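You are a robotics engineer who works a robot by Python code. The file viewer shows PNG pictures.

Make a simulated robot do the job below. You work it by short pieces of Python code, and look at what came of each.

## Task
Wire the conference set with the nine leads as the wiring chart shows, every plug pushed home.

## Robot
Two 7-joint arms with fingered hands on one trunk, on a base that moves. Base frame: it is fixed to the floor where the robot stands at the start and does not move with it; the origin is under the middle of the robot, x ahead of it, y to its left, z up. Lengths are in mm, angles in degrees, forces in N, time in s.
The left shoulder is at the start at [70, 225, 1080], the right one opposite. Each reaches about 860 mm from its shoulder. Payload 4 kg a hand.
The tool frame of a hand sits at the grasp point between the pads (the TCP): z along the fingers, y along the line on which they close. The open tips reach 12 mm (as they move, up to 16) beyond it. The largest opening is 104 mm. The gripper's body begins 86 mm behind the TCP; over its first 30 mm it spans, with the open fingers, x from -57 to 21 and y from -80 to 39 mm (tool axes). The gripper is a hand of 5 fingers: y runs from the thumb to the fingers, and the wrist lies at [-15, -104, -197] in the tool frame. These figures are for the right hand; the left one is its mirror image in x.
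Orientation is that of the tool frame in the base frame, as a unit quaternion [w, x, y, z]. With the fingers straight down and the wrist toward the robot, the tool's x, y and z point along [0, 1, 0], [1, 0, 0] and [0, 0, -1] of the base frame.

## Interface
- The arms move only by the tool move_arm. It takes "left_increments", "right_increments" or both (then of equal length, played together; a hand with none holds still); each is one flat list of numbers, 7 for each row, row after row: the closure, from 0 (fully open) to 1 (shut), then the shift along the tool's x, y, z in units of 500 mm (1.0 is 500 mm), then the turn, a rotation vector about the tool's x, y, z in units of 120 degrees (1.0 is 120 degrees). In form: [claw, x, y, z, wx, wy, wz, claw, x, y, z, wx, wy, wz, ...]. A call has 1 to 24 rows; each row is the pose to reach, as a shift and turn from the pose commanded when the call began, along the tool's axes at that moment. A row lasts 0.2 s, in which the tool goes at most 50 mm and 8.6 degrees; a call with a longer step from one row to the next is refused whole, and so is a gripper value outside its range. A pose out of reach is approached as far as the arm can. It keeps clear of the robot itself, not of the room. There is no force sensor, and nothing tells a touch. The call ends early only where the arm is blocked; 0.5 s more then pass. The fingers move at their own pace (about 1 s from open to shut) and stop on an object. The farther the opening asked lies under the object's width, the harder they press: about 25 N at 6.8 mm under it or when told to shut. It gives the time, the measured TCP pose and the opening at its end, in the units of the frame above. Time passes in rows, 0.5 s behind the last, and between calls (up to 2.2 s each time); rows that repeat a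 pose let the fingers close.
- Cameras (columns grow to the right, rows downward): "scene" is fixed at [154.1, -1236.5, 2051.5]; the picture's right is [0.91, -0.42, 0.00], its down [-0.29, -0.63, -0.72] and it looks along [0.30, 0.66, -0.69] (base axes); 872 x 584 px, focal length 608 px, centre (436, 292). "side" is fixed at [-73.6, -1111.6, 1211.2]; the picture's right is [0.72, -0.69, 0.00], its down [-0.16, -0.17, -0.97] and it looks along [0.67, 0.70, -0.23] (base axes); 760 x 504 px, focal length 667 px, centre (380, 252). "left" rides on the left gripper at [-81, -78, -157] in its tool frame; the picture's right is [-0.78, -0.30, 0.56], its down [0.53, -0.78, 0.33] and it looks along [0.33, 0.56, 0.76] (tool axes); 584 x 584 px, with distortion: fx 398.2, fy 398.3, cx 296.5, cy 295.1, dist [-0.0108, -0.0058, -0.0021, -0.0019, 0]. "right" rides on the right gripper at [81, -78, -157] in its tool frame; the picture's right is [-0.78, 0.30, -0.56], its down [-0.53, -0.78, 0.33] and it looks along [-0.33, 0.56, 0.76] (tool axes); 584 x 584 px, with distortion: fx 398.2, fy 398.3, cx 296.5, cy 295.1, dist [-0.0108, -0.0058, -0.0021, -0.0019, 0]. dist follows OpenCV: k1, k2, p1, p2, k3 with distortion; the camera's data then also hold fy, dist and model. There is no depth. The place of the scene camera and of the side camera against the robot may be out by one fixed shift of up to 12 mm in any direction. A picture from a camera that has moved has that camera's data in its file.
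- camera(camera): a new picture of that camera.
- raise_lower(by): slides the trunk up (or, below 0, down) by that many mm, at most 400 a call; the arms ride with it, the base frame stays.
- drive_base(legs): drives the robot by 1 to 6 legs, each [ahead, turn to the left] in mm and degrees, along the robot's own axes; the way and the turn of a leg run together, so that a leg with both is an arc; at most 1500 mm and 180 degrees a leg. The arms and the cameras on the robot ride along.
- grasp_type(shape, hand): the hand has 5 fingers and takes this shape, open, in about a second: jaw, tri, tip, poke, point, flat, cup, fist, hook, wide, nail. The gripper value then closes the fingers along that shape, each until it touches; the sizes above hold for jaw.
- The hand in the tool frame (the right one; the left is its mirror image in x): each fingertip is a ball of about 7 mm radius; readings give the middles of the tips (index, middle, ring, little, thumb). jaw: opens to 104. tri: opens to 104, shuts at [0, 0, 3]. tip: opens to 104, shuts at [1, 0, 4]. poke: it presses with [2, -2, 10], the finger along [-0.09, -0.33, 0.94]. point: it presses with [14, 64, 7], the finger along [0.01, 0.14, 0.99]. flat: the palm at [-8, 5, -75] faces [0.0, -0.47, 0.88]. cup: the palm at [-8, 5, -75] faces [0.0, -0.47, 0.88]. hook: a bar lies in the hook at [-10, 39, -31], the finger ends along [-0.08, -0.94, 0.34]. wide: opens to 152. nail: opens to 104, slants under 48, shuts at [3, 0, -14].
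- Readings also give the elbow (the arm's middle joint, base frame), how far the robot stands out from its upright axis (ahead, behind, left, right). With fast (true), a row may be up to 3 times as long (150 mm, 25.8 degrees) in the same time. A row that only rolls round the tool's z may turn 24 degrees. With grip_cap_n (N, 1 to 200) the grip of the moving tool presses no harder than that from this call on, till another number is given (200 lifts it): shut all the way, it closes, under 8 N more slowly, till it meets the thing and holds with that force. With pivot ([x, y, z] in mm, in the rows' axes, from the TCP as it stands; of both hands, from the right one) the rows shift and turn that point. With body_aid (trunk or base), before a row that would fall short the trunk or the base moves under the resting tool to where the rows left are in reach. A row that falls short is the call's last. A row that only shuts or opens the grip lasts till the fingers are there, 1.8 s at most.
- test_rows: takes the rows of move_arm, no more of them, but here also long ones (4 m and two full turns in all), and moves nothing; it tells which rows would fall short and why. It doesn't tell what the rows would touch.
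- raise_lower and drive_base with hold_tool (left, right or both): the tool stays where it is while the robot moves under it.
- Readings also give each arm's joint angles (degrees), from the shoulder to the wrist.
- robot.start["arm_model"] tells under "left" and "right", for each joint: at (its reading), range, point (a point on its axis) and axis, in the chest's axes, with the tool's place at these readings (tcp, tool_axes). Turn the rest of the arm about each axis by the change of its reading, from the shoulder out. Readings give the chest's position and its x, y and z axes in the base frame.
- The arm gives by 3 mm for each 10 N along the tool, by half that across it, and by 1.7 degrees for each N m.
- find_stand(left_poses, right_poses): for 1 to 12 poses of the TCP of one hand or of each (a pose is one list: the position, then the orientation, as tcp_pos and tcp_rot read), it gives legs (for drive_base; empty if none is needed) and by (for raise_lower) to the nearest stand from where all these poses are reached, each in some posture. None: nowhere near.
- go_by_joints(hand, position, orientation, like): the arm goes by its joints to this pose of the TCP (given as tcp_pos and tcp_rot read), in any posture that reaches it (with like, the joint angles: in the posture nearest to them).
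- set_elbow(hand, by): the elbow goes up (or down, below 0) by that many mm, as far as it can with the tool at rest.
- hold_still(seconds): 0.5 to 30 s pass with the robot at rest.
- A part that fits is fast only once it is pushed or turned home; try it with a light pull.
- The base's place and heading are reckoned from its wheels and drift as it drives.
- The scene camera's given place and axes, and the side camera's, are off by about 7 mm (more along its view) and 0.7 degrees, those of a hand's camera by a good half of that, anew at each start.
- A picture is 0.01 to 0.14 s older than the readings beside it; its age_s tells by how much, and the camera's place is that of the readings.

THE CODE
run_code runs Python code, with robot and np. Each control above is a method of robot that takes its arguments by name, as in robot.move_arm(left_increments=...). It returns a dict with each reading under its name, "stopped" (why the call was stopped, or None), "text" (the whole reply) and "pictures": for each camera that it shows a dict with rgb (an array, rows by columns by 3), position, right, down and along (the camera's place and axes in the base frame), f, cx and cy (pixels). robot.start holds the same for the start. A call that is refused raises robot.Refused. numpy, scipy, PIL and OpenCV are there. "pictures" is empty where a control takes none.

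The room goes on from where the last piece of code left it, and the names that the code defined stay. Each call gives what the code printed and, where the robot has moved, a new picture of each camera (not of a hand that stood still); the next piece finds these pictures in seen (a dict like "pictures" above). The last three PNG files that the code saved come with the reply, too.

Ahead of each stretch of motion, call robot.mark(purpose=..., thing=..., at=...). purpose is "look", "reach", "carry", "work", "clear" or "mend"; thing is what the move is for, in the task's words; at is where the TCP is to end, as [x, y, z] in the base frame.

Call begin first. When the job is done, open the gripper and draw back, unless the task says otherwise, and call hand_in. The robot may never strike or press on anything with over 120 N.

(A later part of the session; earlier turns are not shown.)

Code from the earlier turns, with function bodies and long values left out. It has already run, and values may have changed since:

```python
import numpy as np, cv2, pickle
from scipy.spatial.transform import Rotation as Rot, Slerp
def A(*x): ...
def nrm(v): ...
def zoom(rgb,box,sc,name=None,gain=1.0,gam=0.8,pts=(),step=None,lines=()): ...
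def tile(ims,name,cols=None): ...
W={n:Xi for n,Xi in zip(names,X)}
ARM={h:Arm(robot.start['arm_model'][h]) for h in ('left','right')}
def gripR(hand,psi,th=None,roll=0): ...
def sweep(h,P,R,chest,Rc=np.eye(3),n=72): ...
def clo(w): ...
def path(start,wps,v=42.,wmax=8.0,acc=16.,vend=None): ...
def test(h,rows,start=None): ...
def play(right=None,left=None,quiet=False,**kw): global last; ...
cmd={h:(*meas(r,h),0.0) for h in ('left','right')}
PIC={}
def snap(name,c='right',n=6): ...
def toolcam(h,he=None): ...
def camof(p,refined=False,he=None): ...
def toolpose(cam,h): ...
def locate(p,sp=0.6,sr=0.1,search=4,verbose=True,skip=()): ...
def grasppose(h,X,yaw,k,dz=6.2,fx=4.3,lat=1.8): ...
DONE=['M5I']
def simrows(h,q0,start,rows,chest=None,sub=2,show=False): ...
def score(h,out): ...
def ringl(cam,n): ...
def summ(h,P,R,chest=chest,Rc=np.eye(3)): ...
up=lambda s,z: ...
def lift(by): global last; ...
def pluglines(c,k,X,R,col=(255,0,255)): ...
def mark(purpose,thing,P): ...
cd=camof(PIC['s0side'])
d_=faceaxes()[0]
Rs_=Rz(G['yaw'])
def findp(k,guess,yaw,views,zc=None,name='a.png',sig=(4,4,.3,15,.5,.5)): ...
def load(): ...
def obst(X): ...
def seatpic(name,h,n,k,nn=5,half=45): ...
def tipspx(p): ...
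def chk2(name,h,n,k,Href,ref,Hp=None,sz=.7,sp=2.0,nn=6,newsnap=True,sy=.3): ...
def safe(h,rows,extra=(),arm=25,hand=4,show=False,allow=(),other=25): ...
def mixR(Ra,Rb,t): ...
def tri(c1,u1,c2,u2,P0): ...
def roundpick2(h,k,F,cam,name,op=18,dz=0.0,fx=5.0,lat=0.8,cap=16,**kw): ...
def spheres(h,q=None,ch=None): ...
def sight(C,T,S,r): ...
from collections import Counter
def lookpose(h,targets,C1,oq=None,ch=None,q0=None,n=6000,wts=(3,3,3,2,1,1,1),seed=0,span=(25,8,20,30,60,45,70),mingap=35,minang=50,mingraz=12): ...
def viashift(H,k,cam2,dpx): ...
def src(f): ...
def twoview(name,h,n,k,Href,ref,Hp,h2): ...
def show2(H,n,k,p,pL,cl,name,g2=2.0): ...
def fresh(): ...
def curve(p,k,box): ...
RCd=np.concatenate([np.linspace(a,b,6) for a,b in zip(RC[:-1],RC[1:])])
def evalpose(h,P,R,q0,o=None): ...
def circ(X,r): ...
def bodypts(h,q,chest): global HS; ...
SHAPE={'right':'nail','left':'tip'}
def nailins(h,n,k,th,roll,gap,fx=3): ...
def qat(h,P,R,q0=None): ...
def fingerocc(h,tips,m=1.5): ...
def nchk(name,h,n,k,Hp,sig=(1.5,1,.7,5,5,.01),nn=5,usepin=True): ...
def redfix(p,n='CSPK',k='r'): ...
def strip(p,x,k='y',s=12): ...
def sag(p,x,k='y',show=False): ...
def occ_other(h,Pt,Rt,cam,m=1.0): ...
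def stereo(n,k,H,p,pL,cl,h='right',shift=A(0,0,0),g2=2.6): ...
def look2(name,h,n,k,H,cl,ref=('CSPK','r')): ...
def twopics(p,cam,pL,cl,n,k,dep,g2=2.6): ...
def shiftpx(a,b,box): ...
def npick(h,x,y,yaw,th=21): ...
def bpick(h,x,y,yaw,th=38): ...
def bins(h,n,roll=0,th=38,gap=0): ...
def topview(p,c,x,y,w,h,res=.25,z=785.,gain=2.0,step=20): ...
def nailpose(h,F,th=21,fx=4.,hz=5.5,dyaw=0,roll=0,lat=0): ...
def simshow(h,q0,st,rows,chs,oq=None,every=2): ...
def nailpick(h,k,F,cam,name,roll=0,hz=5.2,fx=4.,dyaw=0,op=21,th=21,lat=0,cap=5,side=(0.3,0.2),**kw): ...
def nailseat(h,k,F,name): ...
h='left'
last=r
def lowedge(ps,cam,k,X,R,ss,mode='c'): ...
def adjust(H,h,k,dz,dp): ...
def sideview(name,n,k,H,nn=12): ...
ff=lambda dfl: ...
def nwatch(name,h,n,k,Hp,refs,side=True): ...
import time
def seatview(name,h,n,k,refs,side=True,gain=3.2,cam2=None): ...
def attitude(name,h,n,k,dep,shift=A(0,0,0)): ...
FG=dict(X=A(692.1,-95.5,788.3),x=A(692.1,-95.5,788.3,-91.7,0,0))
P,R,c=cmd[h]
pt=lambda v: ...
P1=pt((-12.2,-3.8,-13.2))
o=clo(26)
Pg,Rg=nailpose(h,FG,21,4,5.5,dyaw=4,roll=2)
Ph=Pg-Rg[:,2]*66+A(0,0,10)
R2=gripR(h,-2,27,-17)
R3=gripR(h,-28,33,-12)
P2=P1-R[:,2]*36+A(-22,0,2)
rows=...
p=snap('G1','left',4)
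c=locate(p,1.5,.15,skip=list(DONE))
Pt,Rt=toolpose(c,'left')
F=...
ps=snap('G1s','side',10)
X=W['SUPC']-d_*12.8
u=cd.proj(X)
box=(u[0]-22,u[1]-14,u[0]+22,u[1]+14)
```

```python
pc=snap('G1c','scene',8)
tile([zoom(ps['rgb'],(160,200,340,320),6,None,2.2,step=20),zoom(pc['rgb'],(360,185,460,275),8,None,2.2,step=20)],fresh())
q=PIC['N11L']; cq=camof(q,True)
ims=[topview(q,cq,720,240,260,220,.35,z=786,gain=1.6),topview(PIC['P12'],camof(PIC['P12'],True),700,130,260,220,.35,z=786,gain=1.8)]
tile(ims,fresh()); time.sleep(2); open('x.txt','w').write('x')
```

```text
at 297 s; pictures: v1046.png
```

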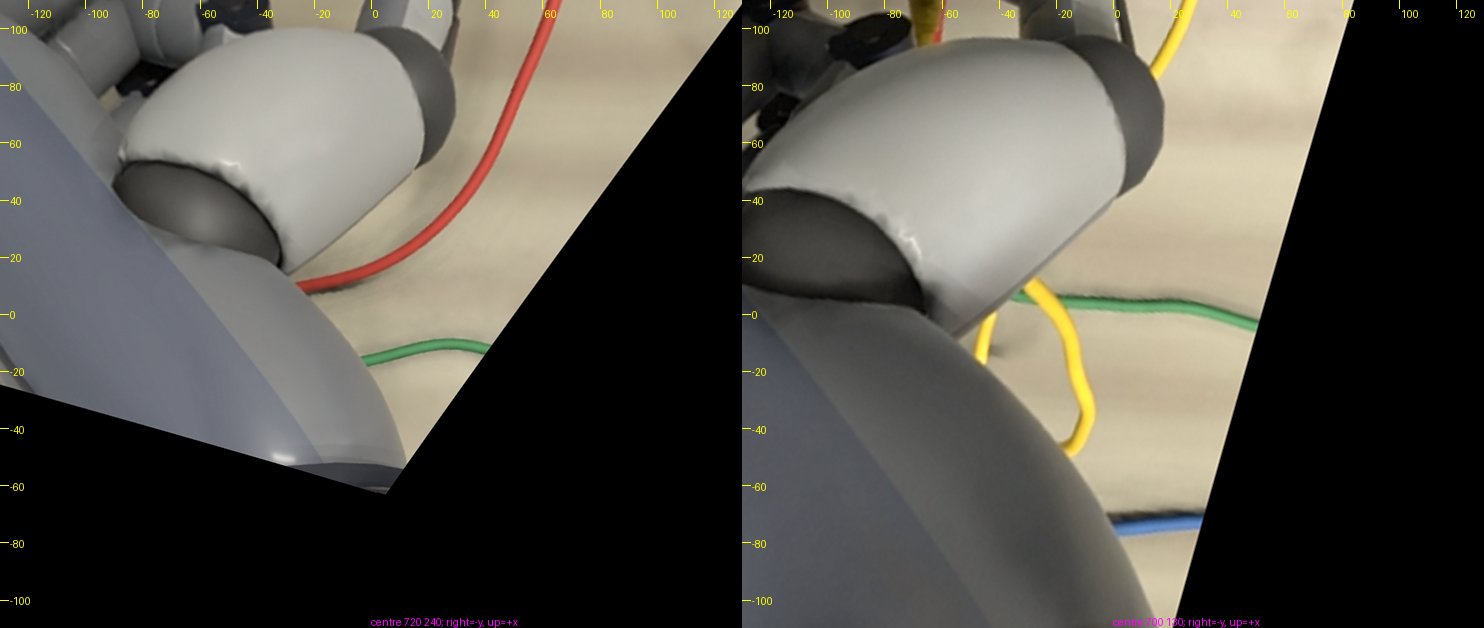

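View /workdir/runs/start0/v1045.png

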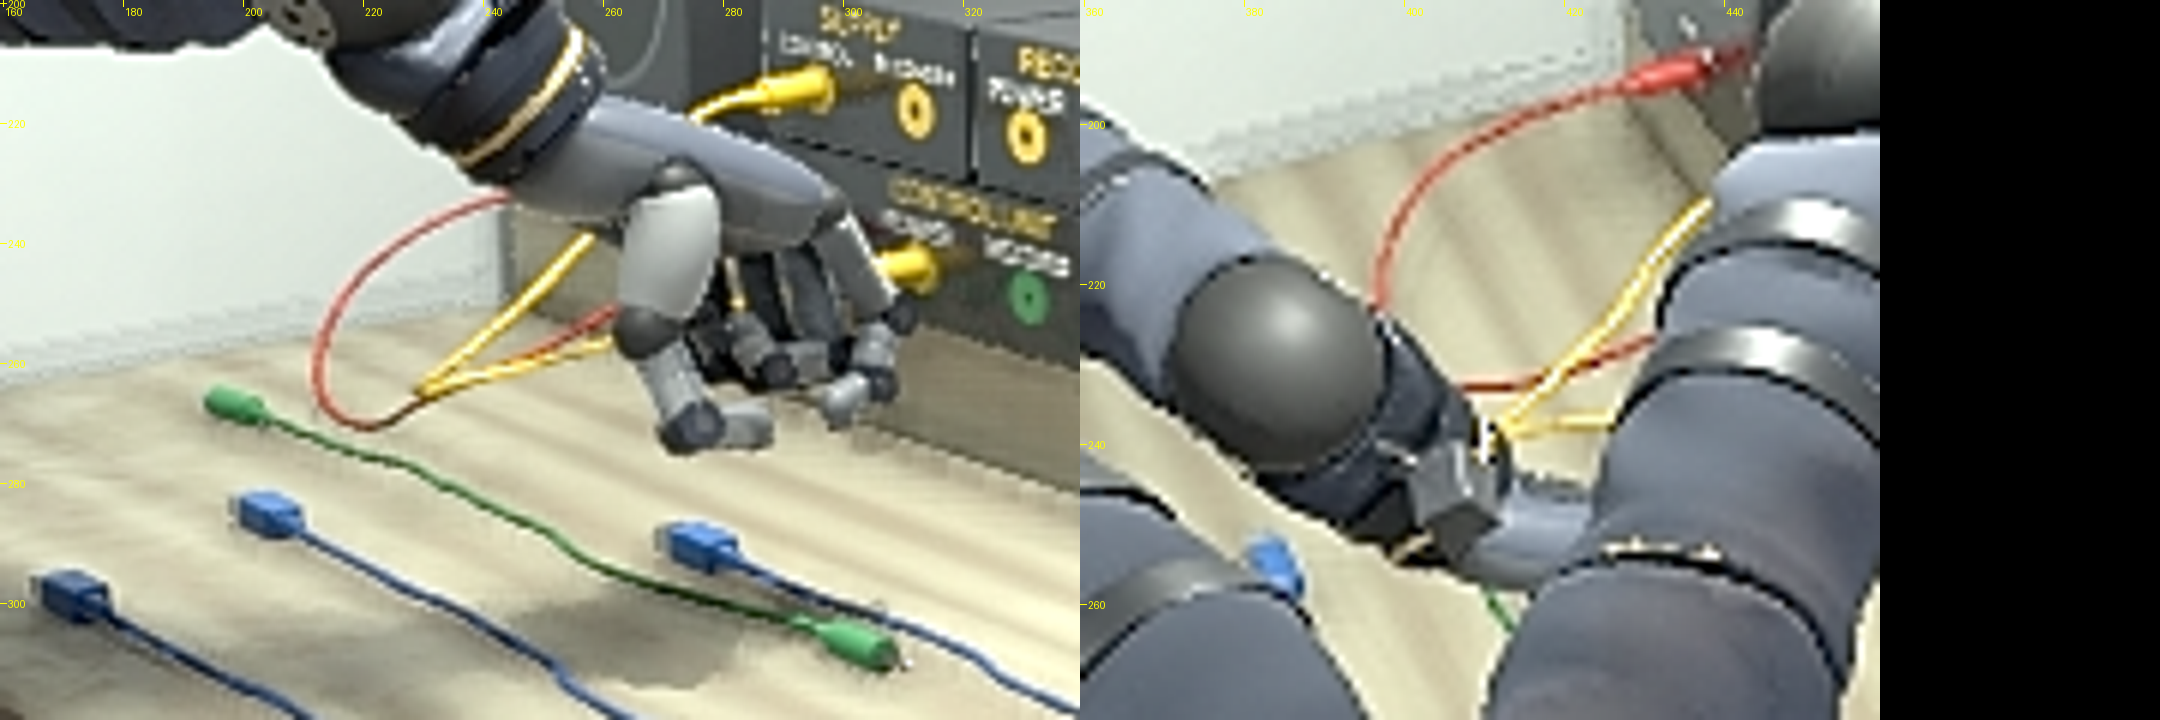

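View /workdir/runs/start0/v1044.png

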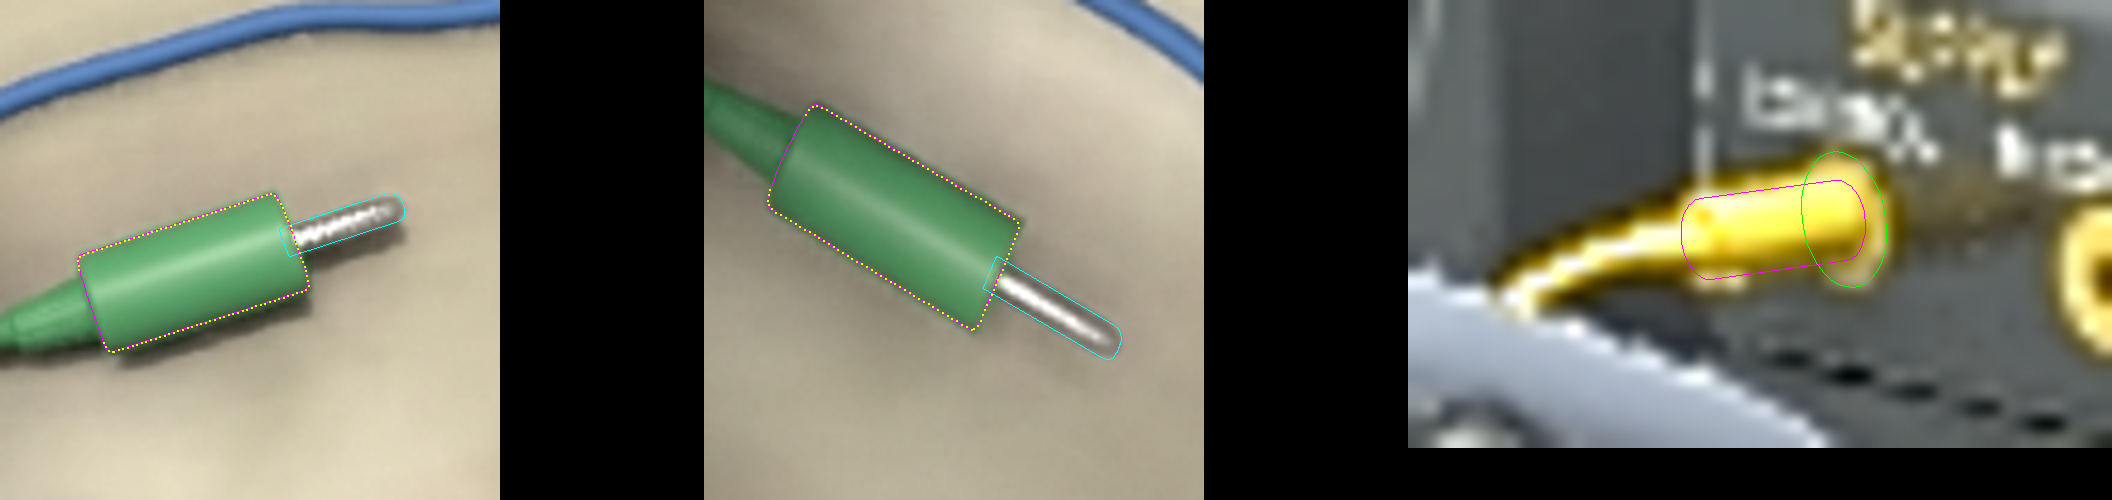

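```python
qr=np.array(last['right_joint angles']); print(qr)
def chain(h,q0,start,poses,chz,show=True):
    chs=A(258.6,1.,chz); q=np.array(q0,float); st=start; res=[]
    for nm,wps in poses:
        rows=path(st,[(P,R,1.) for P,R in wps],v=40); out=simrows(h,q,st,rows,chest=chs,sub=2); e,m,me,stp,el=score(h,out); worst={}
        for x in out:
            S,r=spheres(h,x[0],chs)
            for k,v in obst(S).items():
                if k!='table': worst[k]=min(worst.get(k,1e9),(v-r).min())
            worst['arm-table']=min(worst.get('arm-table',1e9),(S[22:,2]-r[22:]).min()-782)
        q=out[-1][0]; st=rows[-1]
        if show: print('%-9s'%nm,np.round(q),'el',np.round(out[-1][2]),'err %.0f m %.0f/%.0f step %.0f j2min %.0f'%(e,m,me,stp,min(x[0][1] for x in out)),{k:round(float(v)) for k,v in worst.items() if v<25})
        res.append(q)
    return res
U=lambda pr,z:(pr[0]+A(0,0,z),pr[1])
def mid(a,b,t=.5,dz=0,dx=0): return (a[0]*(1-t)+b[0]*t+A(dx,0,dz),mixR(a[1],b[1],t))
def seq(thb=30,rl=20):
    b2a=bpick('right',719,33,90,thb); cm=bins('right','CMIC',rl,thb); cmh=bins('right','CMIC',rl,thb,40); gb=npick('right',693,-95,-92); gb2=U(npick('right',690,-330,-92),20)
    cr=nailins('right','CREC','g',21,rl,-14); crh=nailins('right','CREC','g',21,rl,40); ga=npick('right',703,85,90); ri=nailins('right','RECI','g',21,rl,-14); rih=nailins('right','RECI','g',21,rl,40)
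    b2b=bpick('right',709,-348,-90,thb); m1=bins('right','M1I',rl,thb); m1h=bins('right','M1I',rl,thb,40)
    return [('B2a',[U(b2a,70),b2a]),('CMIC',[U(b2a,50),cmh,cm]),('Gb',[U(cmh,40),U(gb,70),gb]),('pull',[gb2]),('CREC',[mid(gb2,crh,.5,60),crh,cr]),('Ga',[U(crh,40),U(ga,70),ga]),('RECI',[U(ga,60),rih,ri]),('B2b',[U(rih,30),U(b2b,70),b2b]),('M1I',[U(b2b,50),m1h,m1])]
for chz in (1100,1170):
    print('chest',chz); chain('right',qr,up(cmd['right'],chz-1287.5),seq(),chz)
```

```text
[  92.1   76.3  -85.9  126.3 -105.1   82.4  -48. ]
chest 1100
B2a       [  74.   33. -102.  121. -157.   60.  -62.] el [ 604. -387. 1018.] err 0 m 7/7 step 6 j2min 33 {}
CMIC      [  75.   14.  -80.   93. -133.  110.   -4.] el [ 643. -284. 1020.] err 0 m 0/5 step 7 j2min 14 {}
Gb        [  80.   12. -101.   74.  -69.  107.   73.] el [ 650. -271. 1038.] err 0 m 0/8 step 11 j2min 9 {}
pull      [  85.   45. -106.   89.  -78.  110.   54.] el [ 576. -441. 1074.] err 0 m 5/5 step 5 j2min 13 {}
CREC      [  91.   -1. -102.   70. -106.   91.   -6.] el [ 658. -198. 1104.] err 0 m 1/22 step 8 j2min -1 {'plinth': 14, 'stack': 8}
Ga        [  93.   10. -122.  114. -149.   63.  -43.] el [ 657. -264. 1108.] err 0 m 15/15 step 8 j2min -0 {'plinth': 23, 'stack': 14}
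RECI      [  99.   11. -101.   82. -102.   94.   -8.] el [ 653. -266. 1147.] err 0 m 17/21 step 8 j2min 10 {'stack': 8}
B2b       [  93.   37. -121.   83.  -76.  107.   53.] el [ 603. -408. 1104.] err 0 m 0/8 step 8 j2min 11 {'stack': 15, 'gooseneck': 23}
M1I       [ 104.   30. -116.  105. -112.   82.    5.] el [ 617. -373. 1161.] err 0 m 4/31 step 7 j2min 30 {}
chest 1170
B2a       [  51.   33.  -86.  114. -164.   58.  -78.] el [ 552. -385.  988.] err 5 m 0/0 step 17 j2min 32 {}
CMIC      [  59.   12.  -71.   89. -152.  109.  -12.] el [ 612. -271. 1007.] err 3 m 0/6 step 10 j2min 12 {}
Gb        [ 69.   9. -96.  65. -82. 107.  69.] el [ 634. -257. 1048.] err 0 m 0/8 step 14 j2min 9 {}
pull      [ 73.  42. -99.  82. -87. 108.  52.] el [ 574. -430. 1090.] err 0 m 7/7 step 5 j2min 11 {}
CREC      [  82.   -2. -102.   66. -114.   88.   -6.] el [ 654. -192. 1122.] err 0 m 2/21 step 8 j2min -2 {'plinth': 14, 'stack': 8}
Ga        [  86.    7. -128.  107. -157.   60.  -38.] el [ 656. -247. 1134.] err 0 m 7/7 step 8 j2min -1 {'plinth': 23, 'stack': 14}
RECI      [  90.   10. -101.   81. -110.   92.   -6.] el [ 656. -264. 1166.] err 0 m 8/23 step 8 j2min 7 {'stack': 8}
B2b       [  79.   36. -111.   76.  -86.  107.   52.] el [ 601. -401. 1109.] err 0 m 0/8 step 8 j2min 11 {'stack': 15, 'gooseneck': 23}
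M1I       [  92.   30. -114.  101. -122.   82.    6.] el [ 624. -371. 1171.] err 0 m 4/33 step 7 j2min 30 {}
at 297 s; pictures: none, as the robot has not moved
```

```python
chs=A(258.6,1.,1105); sq=seq(); st=up(cmd['right'],1105-1287.5); q=qr.copy(); vols=[]; keyq={}
for nm,wps in sq+[('RECP',[nailins('right','RECP','y',21,10,40),nailins('right','RECP','y',21,10,-9)])]:
    rows=path(st,[(P,R,1.) for P,R in wps],v=40); out=simrows('right',q,st,rows,chest=chs,sub=1); q=out[-1][0]; st=rows[-1]; keyq[nm]=q
    for x in out[::2]+out[-1:]: vols.append(np.c_[spheres('right',x[0],chs)])
V=np.concatenate(vols); V=V[V[:,1]+V[:,3]>20]; print(V.shape)
YL=np.concatenate([np.linspace(a,b,8) for a,b in zip(*(lambda L:(L[:-1],L[1:]))(np.array([[878,173,917],[835,174,915],[790,172,885],[740,165,845],[690,150,820],[690,130,815],[740,135,825],[790,112,845],[878,107,855]],float)))])
T=[W[n]-d_*14 for n in('CREC','CMIC','RECI','RECP')]; qc=A(3,21,-11,135,-13,-81,114); rng=np.random.default_rng(2); res=[]; why=Counter(); tcl=toolcam('left'); rg=ARM['left'].rng
for i in range(60000):
    q=qc+A(8,-8,-10,-12,0,0,0)+rng.uniform(-1,1,7)*A(25,14,30,22,50,35,50)
    if (q<rg[:,0]+8).any() or (q>rg[:,1]-8).any(): continue
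    P,R=ARM['left'].fk(q); P=P+chs; C=P+R@tcl.C; Tl=(np.array(T)-P)@R
    if (((Tl-tcl.C)@A(.33,.56,.76))/np.linalg.norm(Tl-tcl.C,axis=1)).min()<.72: why['fov']+=1; continue
    uv=tcl.proj(Tl)
    if uv.min()<30 or uv.max()>555: why['fov']+=1; continue
    S,r=spheres('left',q,chs)
    own=min(sight(C,t,S[:20],r[:20]).min() for t in T)
    if own<5: why['own']+=1; continue
    ob=obst(S); cl_=min((v-r).min() for v in ob.values()); yl=(np.linalg.norm(S[:,None]-np.r_[YL,RCd][None],axis=2)-r[:,None]).min()
    if cl_<28 or yl<18: why['clear']+=1; continue
    gp=(np.linalg.norm(S[:,None]-V[None,:,:3],axis=2)-r[:,None]-V[None,:,3]).min()
    if gp<25: why['gap']+=1; continue
    a=C-T[0]; res.append((np.linalg.norm(a),q,P,R,gp,cl_,np.degrees(np.arctan2(a[2],a[1])),np.degrees(np.arcsin(-nrm(a)@d_)),C,uv))
print(why,len(res)); res.sort(key=lambda r:r[0]+3*abs(r[6]-42))
for r in res[:10]: print(np.round(r[1]),np.round(r[2]),'dist %.0f'%r[0],'gap %.0f clear %.0f elev %.0f back %.0f'%r[4:8],np.round(r[8]),np.round(r[9][[0,1]]).ravel())
```

```text
(505, 4)
Counter({'fov': 36775, 'own': 3033, 'clear': 1693, 'gap': 111}) 4
[ -6.   0.   2. 134.  13. -53.  71.] [778. 168. 911.] dist 334 gap 50 clear 35 elev 46 back 44 [ 636.  208. 1033.] [416. 448. 479. 506.]
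[ -3.   4.   8. 135.  26. -60.  71.] [772. 179. 924.] dist 358 gap 70 clear 35 elev 43 back 39 [ 641.  242. 1049.] [396. 435. 449. 485.]
[ -7.   8.   5. 135.  19. -60. 102.] [768. 199. 896.] dist 363 gap 82 clear 43 elev 35 back 38 [ 647.  278. 1022.] [399. 468. 424. 532.]
[-14.   5.   7. 134.  34. -52. 101.] [748. 177. 894.] dist 372 gap 71 clear 40 elev 27 back 40 [630. 295. 988.] [354. 400. 363. 454.]
at 297 s; pictures: none, as the robot has not moved
```

```python
qE,PE,RE=res[1][1],res[1][2],res[1][3]; ch=np.array(last['chest position']); dzc=1105-ch[2]; PE1=PE-A(0,0,dzc); ql=np.array(last['left_joint angles'])
e=Rot.from_matrix(RE@gripR('left',0,0).T).as_euler('ZYX',degrees=True); print('yaw,TH,roll',e, 'elbow',ARM['left'].ik(PE-chs,RE,qE,it=2)[2][3]+chs)
rows=path(cmd['left'],[(A(735,30,975),mixR(cmd['left'][1],RE,.55),clo(25)),(PE1,RE,clo(25))],v=45,acc=14)
out=simshow('left',ql,cmd['left'],rows,ch,every=2); print(test('left',rows))
for s in sweep('left',cmd['left'][0],cmd['left'][1],ch):
    if s[1][5]<0 and s[1][1]<90 and -20<=s[0]<=40 and s[0]%10==0:
        o_=simrows('left',s[1],cmd['left'],rows,sub=1); print(s[0],np.round(s[1]),np.round(s[2]),'->',np.round(o_[-1][0]),np.round(o_[-1][2]),'max y',round(max(x[2][1] for x in o_)))
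```

```text
yaw,TH,roll [-26.47 -74.31 -25.66] elbow [330.62 249.61 775.34]
   0 [692. -67. 850.] [ 29.  19. -74. 105.  -3. -69.  91.] 0.0 [ 489.  313. 1012.]
   2 [705. -44. 885.] [ 27.  24. -70. 112.  -5. -66.  98.] 0.0 [ 473.  344. 1015.]
   4 [725.   1. 942.] [ 22.  33. -61. 121.  -7. -61. 109.] 0.0 [ 445.  387. 1024.]
   6 [ 744.   60. 1006.] [ 17.  41. -50. 129.  -7. -55. 121.] 0.0 [ 415.  431. 1044.]
   8 [ 761.  126. 1065.] [ 12.  50. -37. 133.  -4. -49. 133.] 0.0 [ 388.  470. 1074.]
   10 [ 771.  172. 1101.] [  7.  56. -28. 135.  -1. -45. 142.] 0.0 [ 370.  494. 1101.]
   11 [ 772.  179. 1106.] [  7.  57. -27. 135.  -0. -45. 143.] 0.0 [ 368.  498. 1105.]
12 rows err 0.0 margin 9 end 9 step 6 {'wall': -103, 'handle': -41}
every row is in reach
-20.0 [ -8. -13. -29. 104. -17. -59.  34.] [300. 140. 969.] -> [ -1.  -8.  14. 135.  28. -66.  59.] [343. 185. 960.] max y 185
-10.0 [ -4.  -7. -35. 104. -16. -62.  42.] [321. 176. 961.] -> [ -3.   1.  10. 135.  27. -62.  68.] [333. 233. 957.] max y 233
0.0 [  1.  -1. -41. 104. -14. -64.  51.] [347. 209. 958.] -> [ -4.  10.   5. 135.  25. -57.  78.] [327. 284. 962.] max y 284
10.0 [  6.   5. -47. 104. -12. -66.  60.] [376. 239. 961.] -> [ -4.  20.   0. 135.  22. -53.  90.] [325. 337. 977.] max y 337
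20.0 [ 12.  10. -55. 104. -10. -67.  69.] [407. 265. 969.] -> [ -4.  30.  -5. 135.  18. -49. 103.] [ 329.  390. 1001.] max y 390
30.0 [ 19.  14. -62. 104.  -7. -68.  77.] [440. 286. 983.] -> [ -2.  41. -12. 135.  11. -46. 118.] [ 340.  439. 1036.] max y 439
40.0 [ 26.  17. -71. 104.  -4. -69.  86.] [ 474.  302. 1001.] -> [  3.  52. -21. 135.   4. -45. 135.] [ 357.  481. 1081.] max y 481
at 297 s; pictures: scene, side
```

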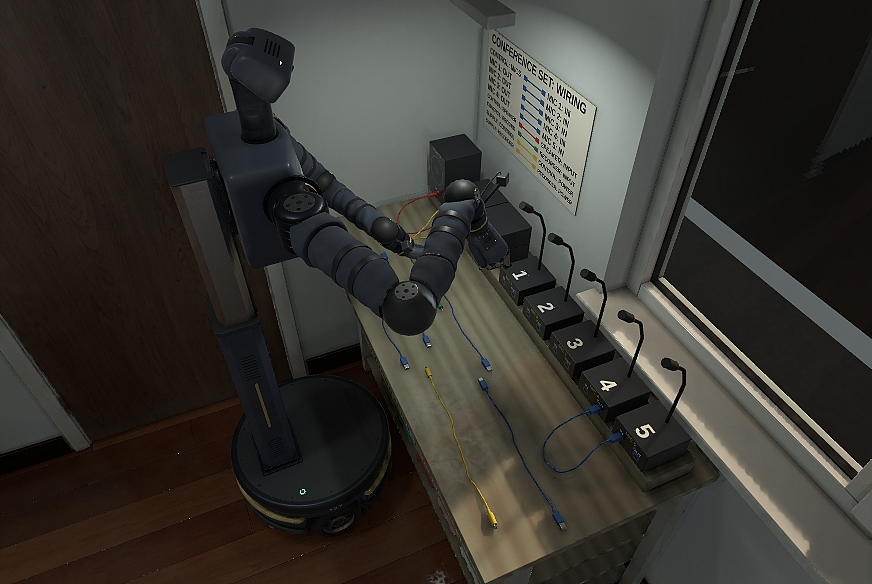

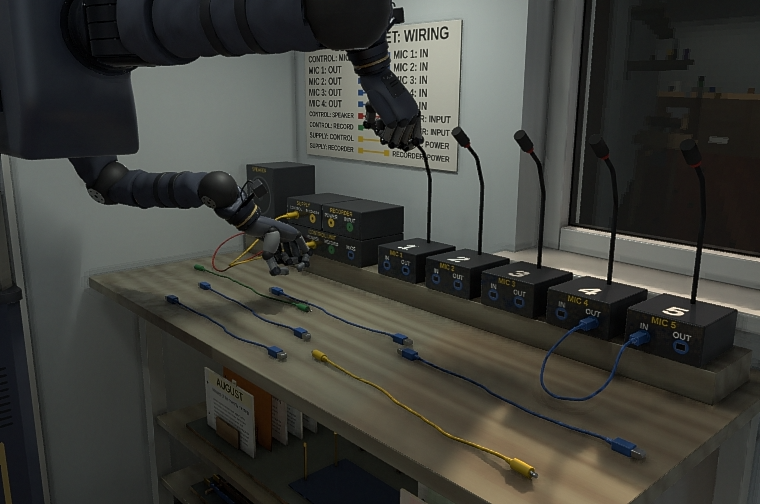

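```python
mark('clear','left hand to a watching place beside the control unit',PE)
r=robot.set_elbow(hand='left',by=-56); last=r; print(r['stopped'],np.round(r['left_joint angles']),r['left_elbow'])
ql=np.array(last['left_joint angles']); PM=A(738,40,990); RM=mixR(cmd['left'][1],RE,.58)
rows=path(cmd['left'],[(PM,RM,clo(25))],v=45,acc=14); rows2=path(rows[-1],[(PE1,RE,clo(25))],v=45,acc=14)
out=simshow('left',ql,cmd['left'],rows+rows2,np.array(last['chest position']),every=2)
if max(x[2][1] for x in out)<320 and 'every' in test('left',rows): play(left=rows)
```

```text
None [  6.   5. -47. 105. -12. -66.  60.] [378.1, 238.3, 959.6]
   0 [692. -67. 850.] [  5.   5. -46. 106. -12. -65.  60.] 0.0 [372. 240. 960.]
   2 [705. -38. 888.] [  2.   9. -41. 113.  -8. -63.  64.] 0.0 [357. 262. 961.]
   4 [724.   7. 947.] [ -1.  12. -31. 122.  -3. -59.  70.] 0.0 [338. 283. 963.]
   6 [736.  36. 985.] [ -3.  13. -25. 127.   1. -57.  74.] 0.0 [328. 290. 964.]
   8 [739.  46. 995.] [ -4.  13. -23. 128.   3. -56.  75.] 0.0 [326. 293. 964.]
   10 [ 751.   92. 1033.] [ -5.  16. -15. 132.  10. -55.  79.] 0.0 [321. 310. 969.]
   12 [ 766.  155. 1087.] [ -5.  18.  -3. 134.  19. -53.  86.] 0.0 [322. 327. 973.]
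   14 [ 772.  179. 1106.] [ -4.  19.   1. 135.  23. -54.  88.] 0.0 [325. 331. 975.]
15 rows err 0.0 margin 9 end 9 step 6 {'wall': 65, 'handle': 29}
at 298 s; pictures: scene, side
```

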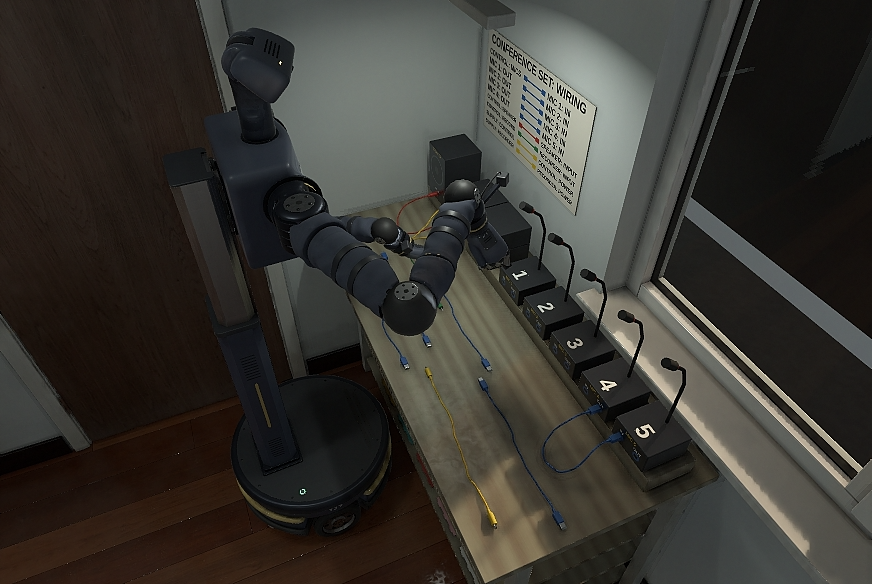

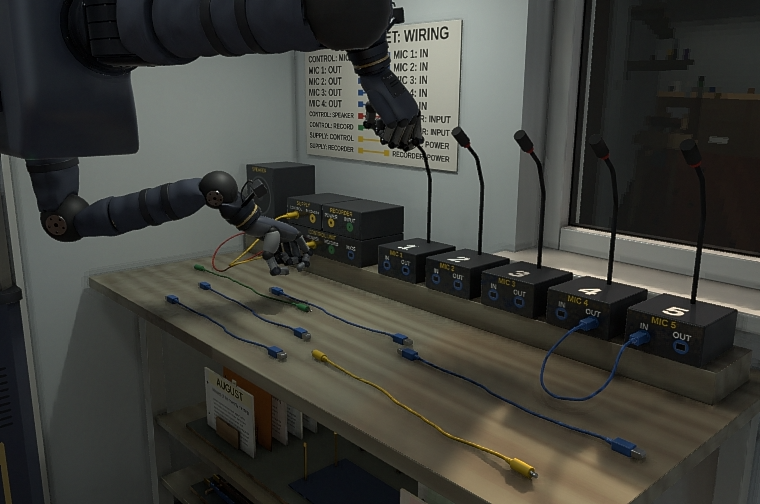

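```python
if safe('left',rows):
    play(left=rows); ql=np.array(last['left_joint angles'])
    out=simshow('left',ql,cmd['left'],rows2,np.array(last['chest position']),every=2)
    if max(x[2][1] for x in out)>325:
        r=robot.set_elbow(hand='left',by=-12); last=r; print(r['stopped'],np.round(r['left_joint angles']),r['left_elbow'])
        out=simshow('left',np.array(last['left_joint angles']),cmd['left'],rows2,np.array(last['chest position']),every=3)
    if max(x[2][1] for x in out)<335 and safe('left',rows2): play(left=rows2)
```

```text
8 rows; err 0.0 margin 17 end 17 step 5 q [ -3.  13. -24. 127.   2. -56.  75.] elbow [327. 291. 964.] {} other None | every row is in reach 
l t300.4 [739.4  42.1 990.3] err [1.4 2.1 0.3] [ 0.22 -0.1   0.1 ] w 25.1 q [ -0.  19. -29. 127.   0. -56.  84.] el [344. 323. 973.] cz 1287.4
   0 [739.  46. 995.] [ -0.  20. -28. 128.   1. -56.  84.] 0.0 [344. 327. 973.]
   2 [ 751.   92. 1033.] [ -2.  23. -20. 132.   7. -53.  89.] 0.0 [334. 347. 980.]
   4 [ 766.  155. 1087.] [ -4.  26.  -8. 134.  16. -51.  96.] 0.0 [327. 367. 989.]
   6 [ 772.  179. 1106.] [ -4.  27.  -3. 135.  19. -51.  98.] 0.0 [327. 372. 991.]
7 rows err 0.0 margin 9 end 9 step 7 {'wall': 24, 'handle': -12}
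None [ -3.  14. -25. 127.   1. -56.  76.] [330.4, 300.1, 965.9]
   0 [739.  46. 995.] [ -3.  15. -24. 128.   2. -56.  77.] 0.0 [330. 300. 965.]
   3 [ 759.  127. 1063.] [ -5.  19.  -9. 134.  15. -53.  85.] 0.0 [322. 328. 973.]
   6 [ 772.  179. 1106.] [ -4.  20.   0. 135.  22. -53.  90.] 0.0 [325. 338. 977.]
7 rows err 0.0 margin 9 end 9 step 6 {'wall': 57, 'handle': 22}
at 301 s; pictures: scene, left, side
```

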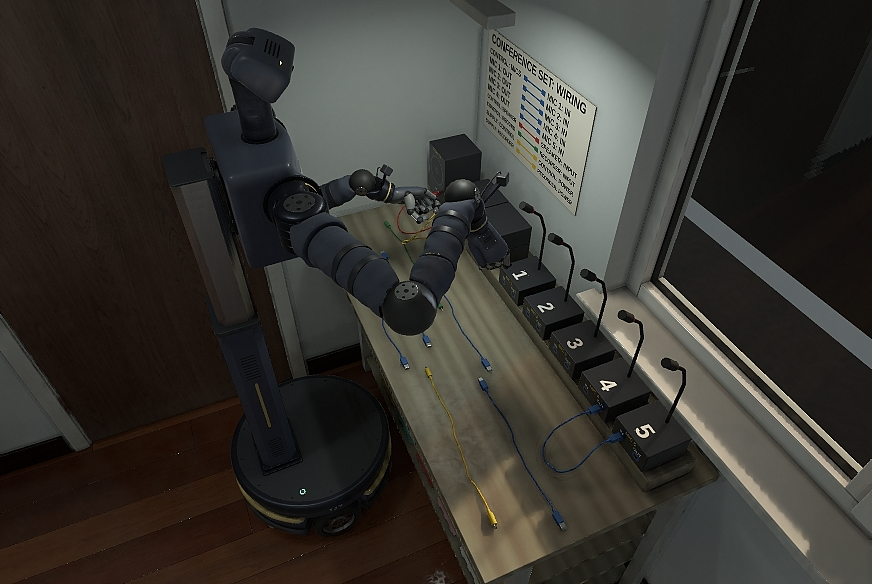

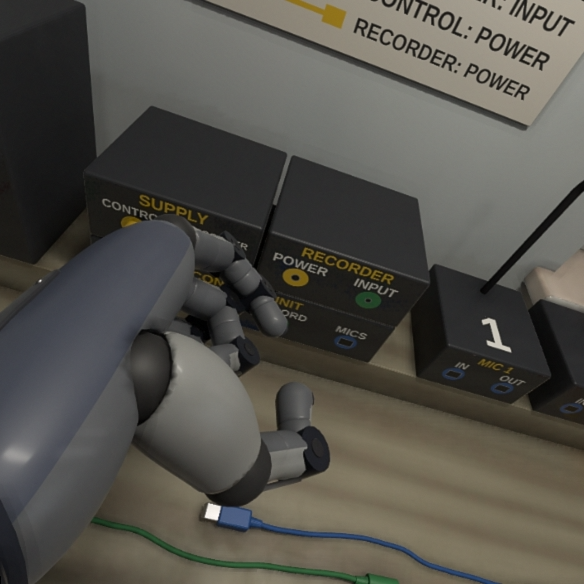

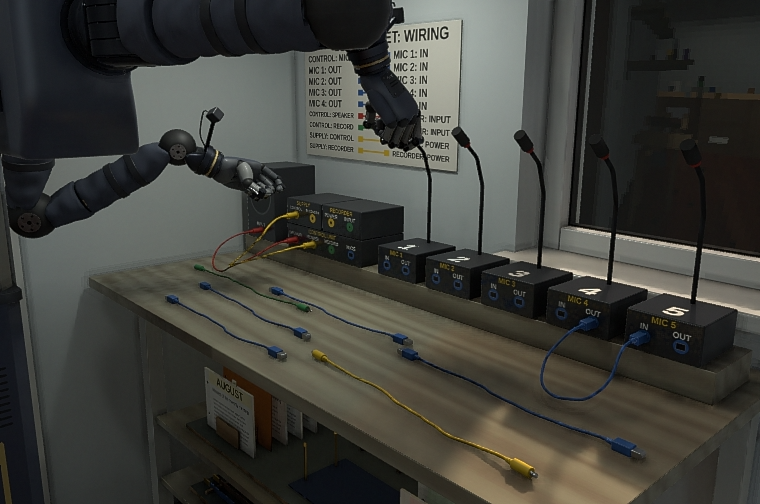

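```python
r=robot.set_elbow(hand='left',by=-25); last=r; print(r['stopped'],np.round(r['left_joint angles']),r['left_elbow'])
out=simshow('left',np.array(last['left_joint angles']),cmd['left'],rows2,np.array(last['chest position']),every=3)
if max(x[2][1] for x in out)<312 and safe('left',rows2): play(left=rows2)
```

```text
None [ -3.  14. -25. 127.   1. -56.  77.] [330.4, 300.1, 965.9]
   0 [739.  46. 995.] [ -3.  15. -24. 128.   2. -56.  77.] 0.0 [330. 300. 965.]
   3 [ 759.  127. 1063.] [ -5.  19.  -9. 133.  15. -53.  85.] 0.0 [322. 328. 973.]
   6 [ 772.  179. 1106.] [ -4.  20.   0. 135.  22. -53.  90.] 0.0 [325. 339. 977.]
7 rows err 0.0 margin 9 end 9 step 6 {'wall': 57, 'handle': 21}
at 302 s; pictures: scene, side
```

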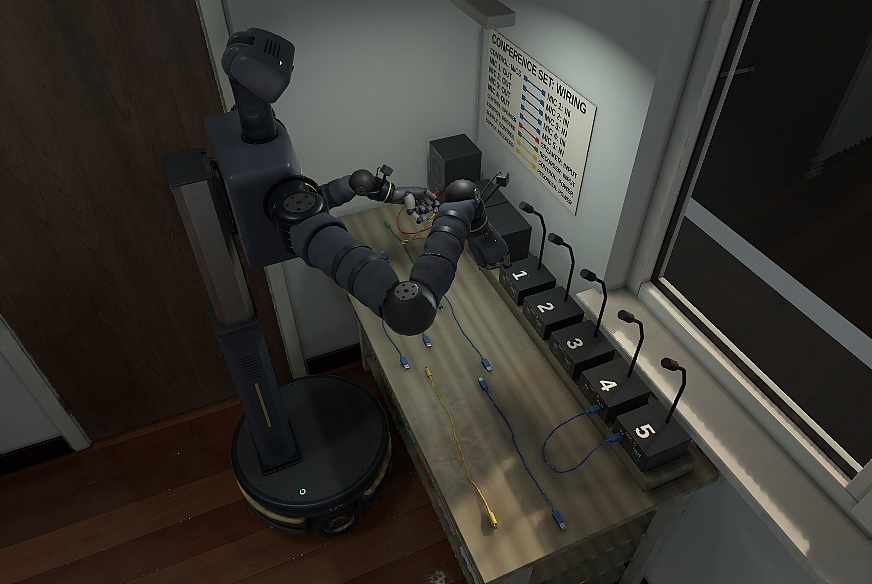

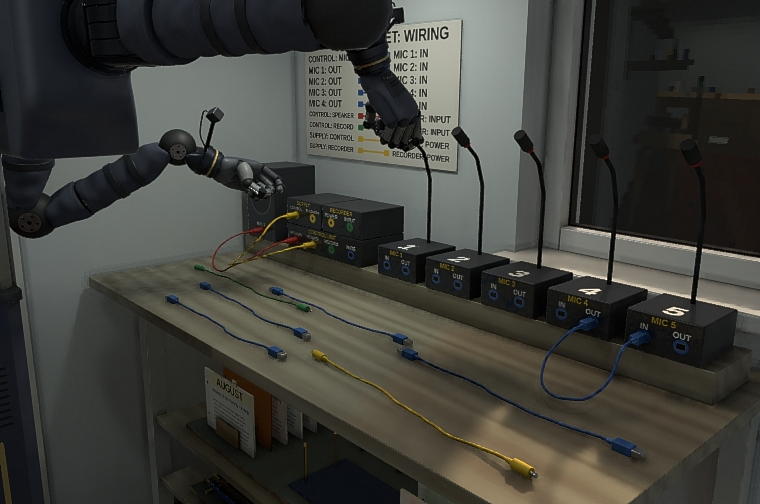

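```python
P3=A(760,128,1064); R3=mixR(cmd['left'][1],RE,.63)
play(left=path(cmd['left'],[(P3,R3,clo(25))],v=45,acc=14))
rows3=path(cmd['left'],[(PE1,RE,clo(25))],v=45,acc=14); out=simshow('left',np.array(last['left_joint angles']),cmd['left'],rows3,np.array(last['chest position']),every=3)
if max(x[2][1] for x in out)<348: play(left=rows3)
for dz in (0,-90,-182):
    for hh in('left','right'):
        S,r=spheres(hh,None,np.array(last['chest position'])+A(0,0,dz)); print(hh,dz,{k:round(float((v-r).min())) for k,v in obst(S).items() if (v-r).min()<60},'leads',round((np.linalg.norm(S[:,None]-np.r_[YL,RCd][None],axis=2)-r[:,None]).min()))
```

```text
l t303.5 [ 760.   129.5 1063.5] err [ 0.   1.5 -0.5] [0.21 0.12 0.13] w 25.2 q [ -5.  19.  -9. 134.  15. -54.  85.] el [324. 336. 977.] cz 1287.1
   0 [ 761.  132. 1067.] [ -5.  19.  -9. 134.  15. -54.  85.] 0.0 [323. 331. 974.]
   3 [ 771.  175. 1103.] [ -4.  20.  -1. 135.  21. -53.  90.] 0.0 [325. 339. 976.]
   4 [ 772.  179. 1106.] [ -4.  20.  -0. 135.  22. -53.  90.] 0.0 [326. 340. 977.]
5 rows err 0.0 margin 9 end 9 step 3 {'wall': 56, 'handle': 20}
l t304.7 [ 771.9  180.4 1106.3] err [-0.19  1.46  0.21] [0.14 0.3  0.21] w 25.2 q [ -4.  20.   1. 135.  22. -54.  90.] el [326. 338. 976.] cz 1287.1
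left 0 {'wall': 56, 'handle': 20} leads 180
right 0 {} leads 484
left -90 {'wall': 56, 'handle': 20} leads 110
right -90 {} leads 433
left -182 {'table': 48, 'wall': 56, 'handle': 20} leads 47
right -182 {} leads 396
at 305 s; pictures: scene, left, side
```

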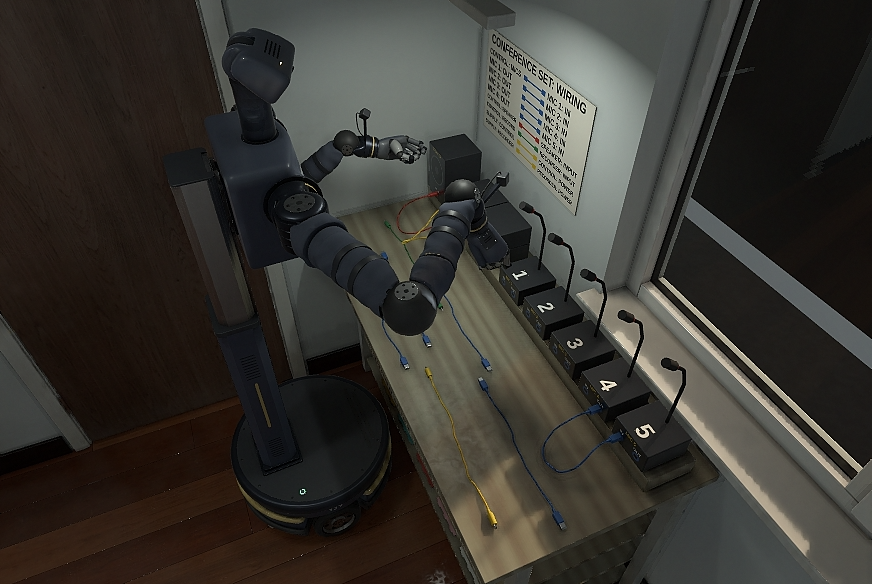

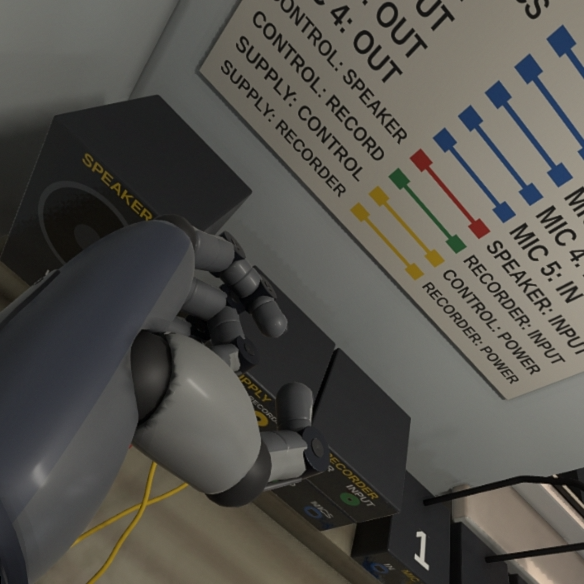

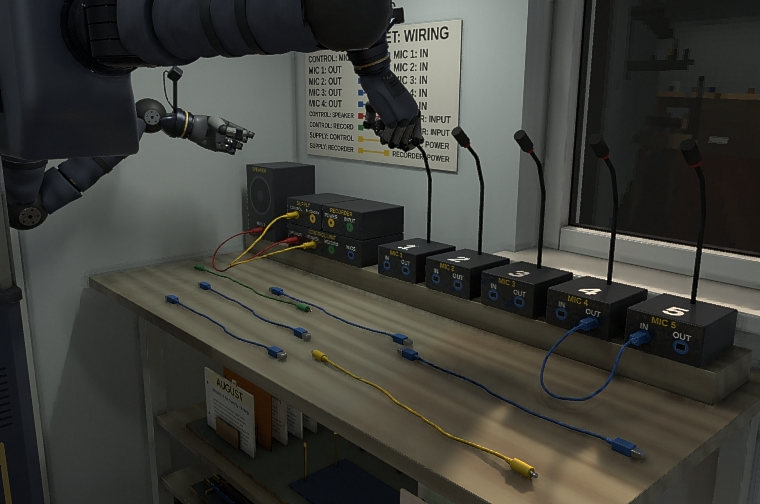

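```python
h='right'; TH=32.
Pg,Rg=grasppose(h,A(719,33,0),90,'b'); Ph=Pg-Rg[:,2]*62+A(0,0,8)
mark('reach','blue plug for CONTROL MICS',Ph)
lift(-182)
r=robot.grasp_type(shape='tip',hand='right'); last=r; cmd[h]=(cmd[h][0],cmd[h][1],0.); SHAPE[h]='tip'
o=clo(23); rows=path(cmd[h],[(A(722,-130,895),mixR(cmd[h][1],Rg,.6),o),(Ph,Rg,o)],v=45,acc=14)
if safe(h,rows,extra=path(rows[-1],[(Pg,Rg,o)],v=20),allow=('table',)):
    play(right=rows)
    p=snap('B1','right',4); c=locate(p,1.5,.15,skip=list(DONE)); Pt,Rt=toolpose(c,h); print(Pt-cmd[h][0])
    pL=snap('B1L','left',4); cl=locate(pL,1.5,.15,skip=list(DONE))
    F=findp('b',A(719,33),90,[(p,c,fingerocc(h,last['right_fingertips']))],name=fresh())
```

```text
trunk None [258.1, 0.4, 1106.6] {'left': array([-0.19,  1.46,  1.51]), 'right': array([2.1, 0.4, 4.9])}
12 rows; err 0.0 margin 5 end 5 step 5 q [  79.   41.  -97.  128. -149.   59.  -66.] elbow [ 584. -428. 1055.] {('table', 'hand'): 2} other None | every row is in reach 
r t311.7 [722.2  -4.8 857.1] err [ 1.4  -0.65  1.82] [-0.57  0.01  0.26] w 24.0 q [  79.   41.  -97.  127. -148.   59.  -68.] el [ 586. -427. 1053.] cz 1105.8
located [-0.44  0.04 -0.48  0.06  0.    0.02] {'SUPR': ([0.03, 0.03], 72), 'CREC': ([0.05, 0.02], 72), 'RECP': ([-0.07, -0.06], 72), 'CMIC': ([-0.01, 0.01], 65), 'RECI': ([0.01, 0.0], 72)}
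[-0.37  1.55  1.35]
located [-0.   -1.38 -0.08  0.03 -0.04  0.02] {'SUPR': ([0.02, 0.02], 72), 'CREC': ([-0.04, -0.02], 72), 'RECP': ([0.03, -0.03], 72), 'CMIC': ([-0.05, 0.01], 69), 'RECI': ([-0.03, -0.04], 72), 'M1I': ([0.09, 0.11], 66), 'M1O': ([-0.12, -0.29], 43)}
plug [720.51  32.93 788.47  88.4    0.02  -0.01] sd [0.13 0.1  0.29 0.65 0.49 0.49] mad 0.03
  along 0.25 -> [720.49  32.98 788.46  88.43   0.04  -0.02] mad 0.02
at 312 s; pictures: scene, right, left, side, v1047.png
```

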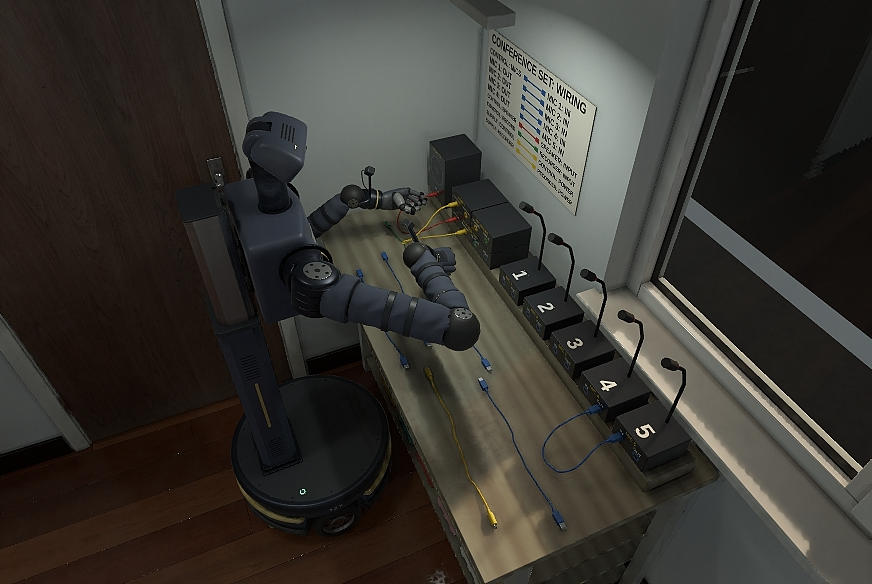

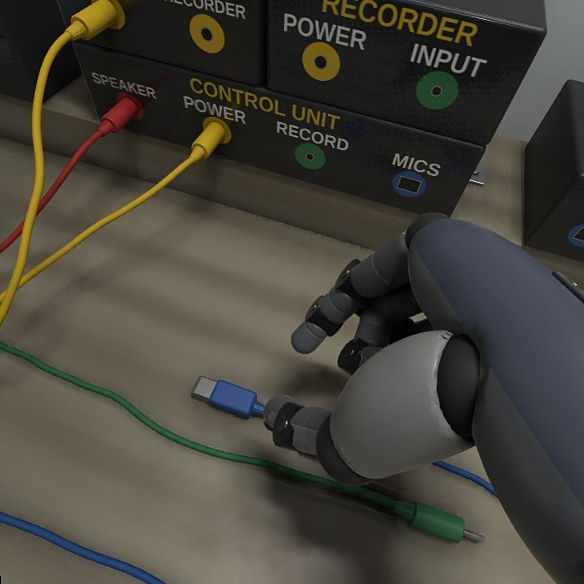

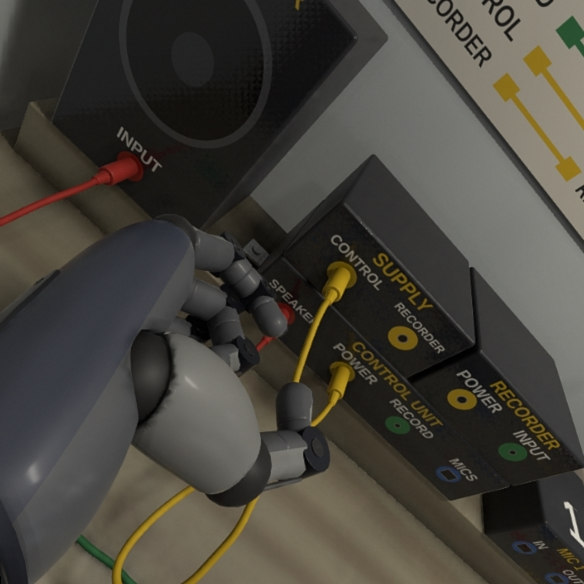

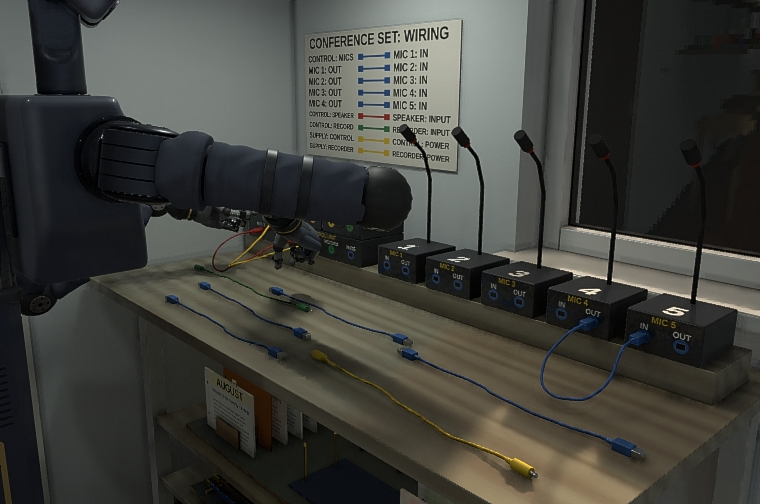

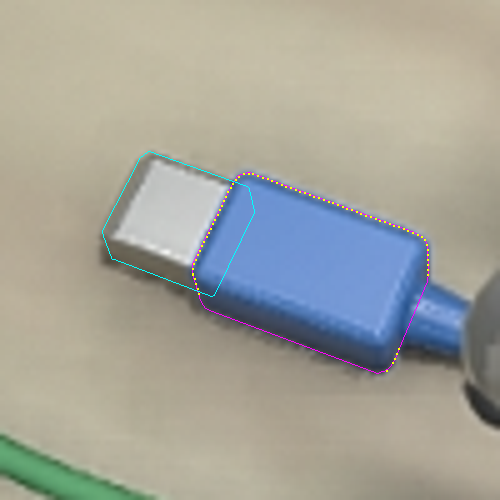

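```python
ch=np.array(last['chest position'])
for th in (32,38):
    print(th,'pick',summ(h,*bpick(h,720.5,33,88.4,th),ch),'| hover',summ(h,*bins(h,'CMIC',0,th,22),ch),'| in',summ(h,*bins(h,'CMIC',0,th,-12),ch))
Pg,Rg=grasppose(h,F['X'],F['x'][3],'b'); cmh=bins(h,'CMIC',0,32,22); cm=bins(h,'CMIC',0,32,-12)
rows=path(cmd[h],[(Pg,Rg,1.)],v=25); o1=simrows(h,last['right_joint angles'],cmd[h],rows,sub=1)
r2=path(rows[-1],[(Pg+A(0,0,30),Rg,1.),(A(775,5,868),mixR(Rg,cmh[1],.55),1.),(cmh[0],cmh[1],1.),(cm[0],cm[1],1.)],v=36,acc=10)
o2=simshow(h,o1[-1][0],rows[-1],r2,ch,every=2); print(test(h,(rows+r2)[:24]))
```

```text
32 pick pos 75..90 | neg -20..130 | hover pos 105..155 | in pos 100..150
38 pick neg -20..125 | hover pos 105..155 | neg 110..155 | in pos 100..150 | neg 130..150
   0 [722.  29. 800.] [  71.   34.  -99.  121. -159.   60.  -62.] 0.0 [ 597. -392. 1011.]
   2 [725.  28. 837.] [  75.   34.  -96.  124. -154.   66.  -61.] 0.0 [ 604. -390. 1029.]
   4 [741.  21. 855.] [  75.   29.  -93.  124. -154.   83.  -49.] 0.0 [ 617. -364. 1026.]
   6 [757.  14. 864.] [  74.   22.  -91.  121. -153.   97.  -39.] 0.0 [ 630. -331. 1020.]
   8 [775.   5. 868.] [  73.   16.  -88.  114. -152.  109.  -31.] 0.0 [ 637. -297. 1012.]
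   10 [788.  -7. 866.] [  81.   11.  -95.  106. -140.  114.  -13.] 0.0 [ 652. -267. 1052.]
   12 [801. -22. 863.] [  89.    5. -103.   97. -124.  113.    2.] 0.0 [ 659. -236. 1094.]
   14 [836. -32. 861.] [  88.    3. -102.   84. -123.  113.    1.] 0.0 [ 659. -221. 1089.]
   16 [857. -32. 861.] [  88.    2. -103.   80. -124.  110.   -2.] 0.0 [ 659. -216. 1091.]
17 rows err 0.0 margin 0 end 5 step 13 {'table': 7, 'mics': 55, 'plinth': 22, 'stack': 8, 'other': 68}
every row is in reach
at 312 s; pictures: scene, side
```

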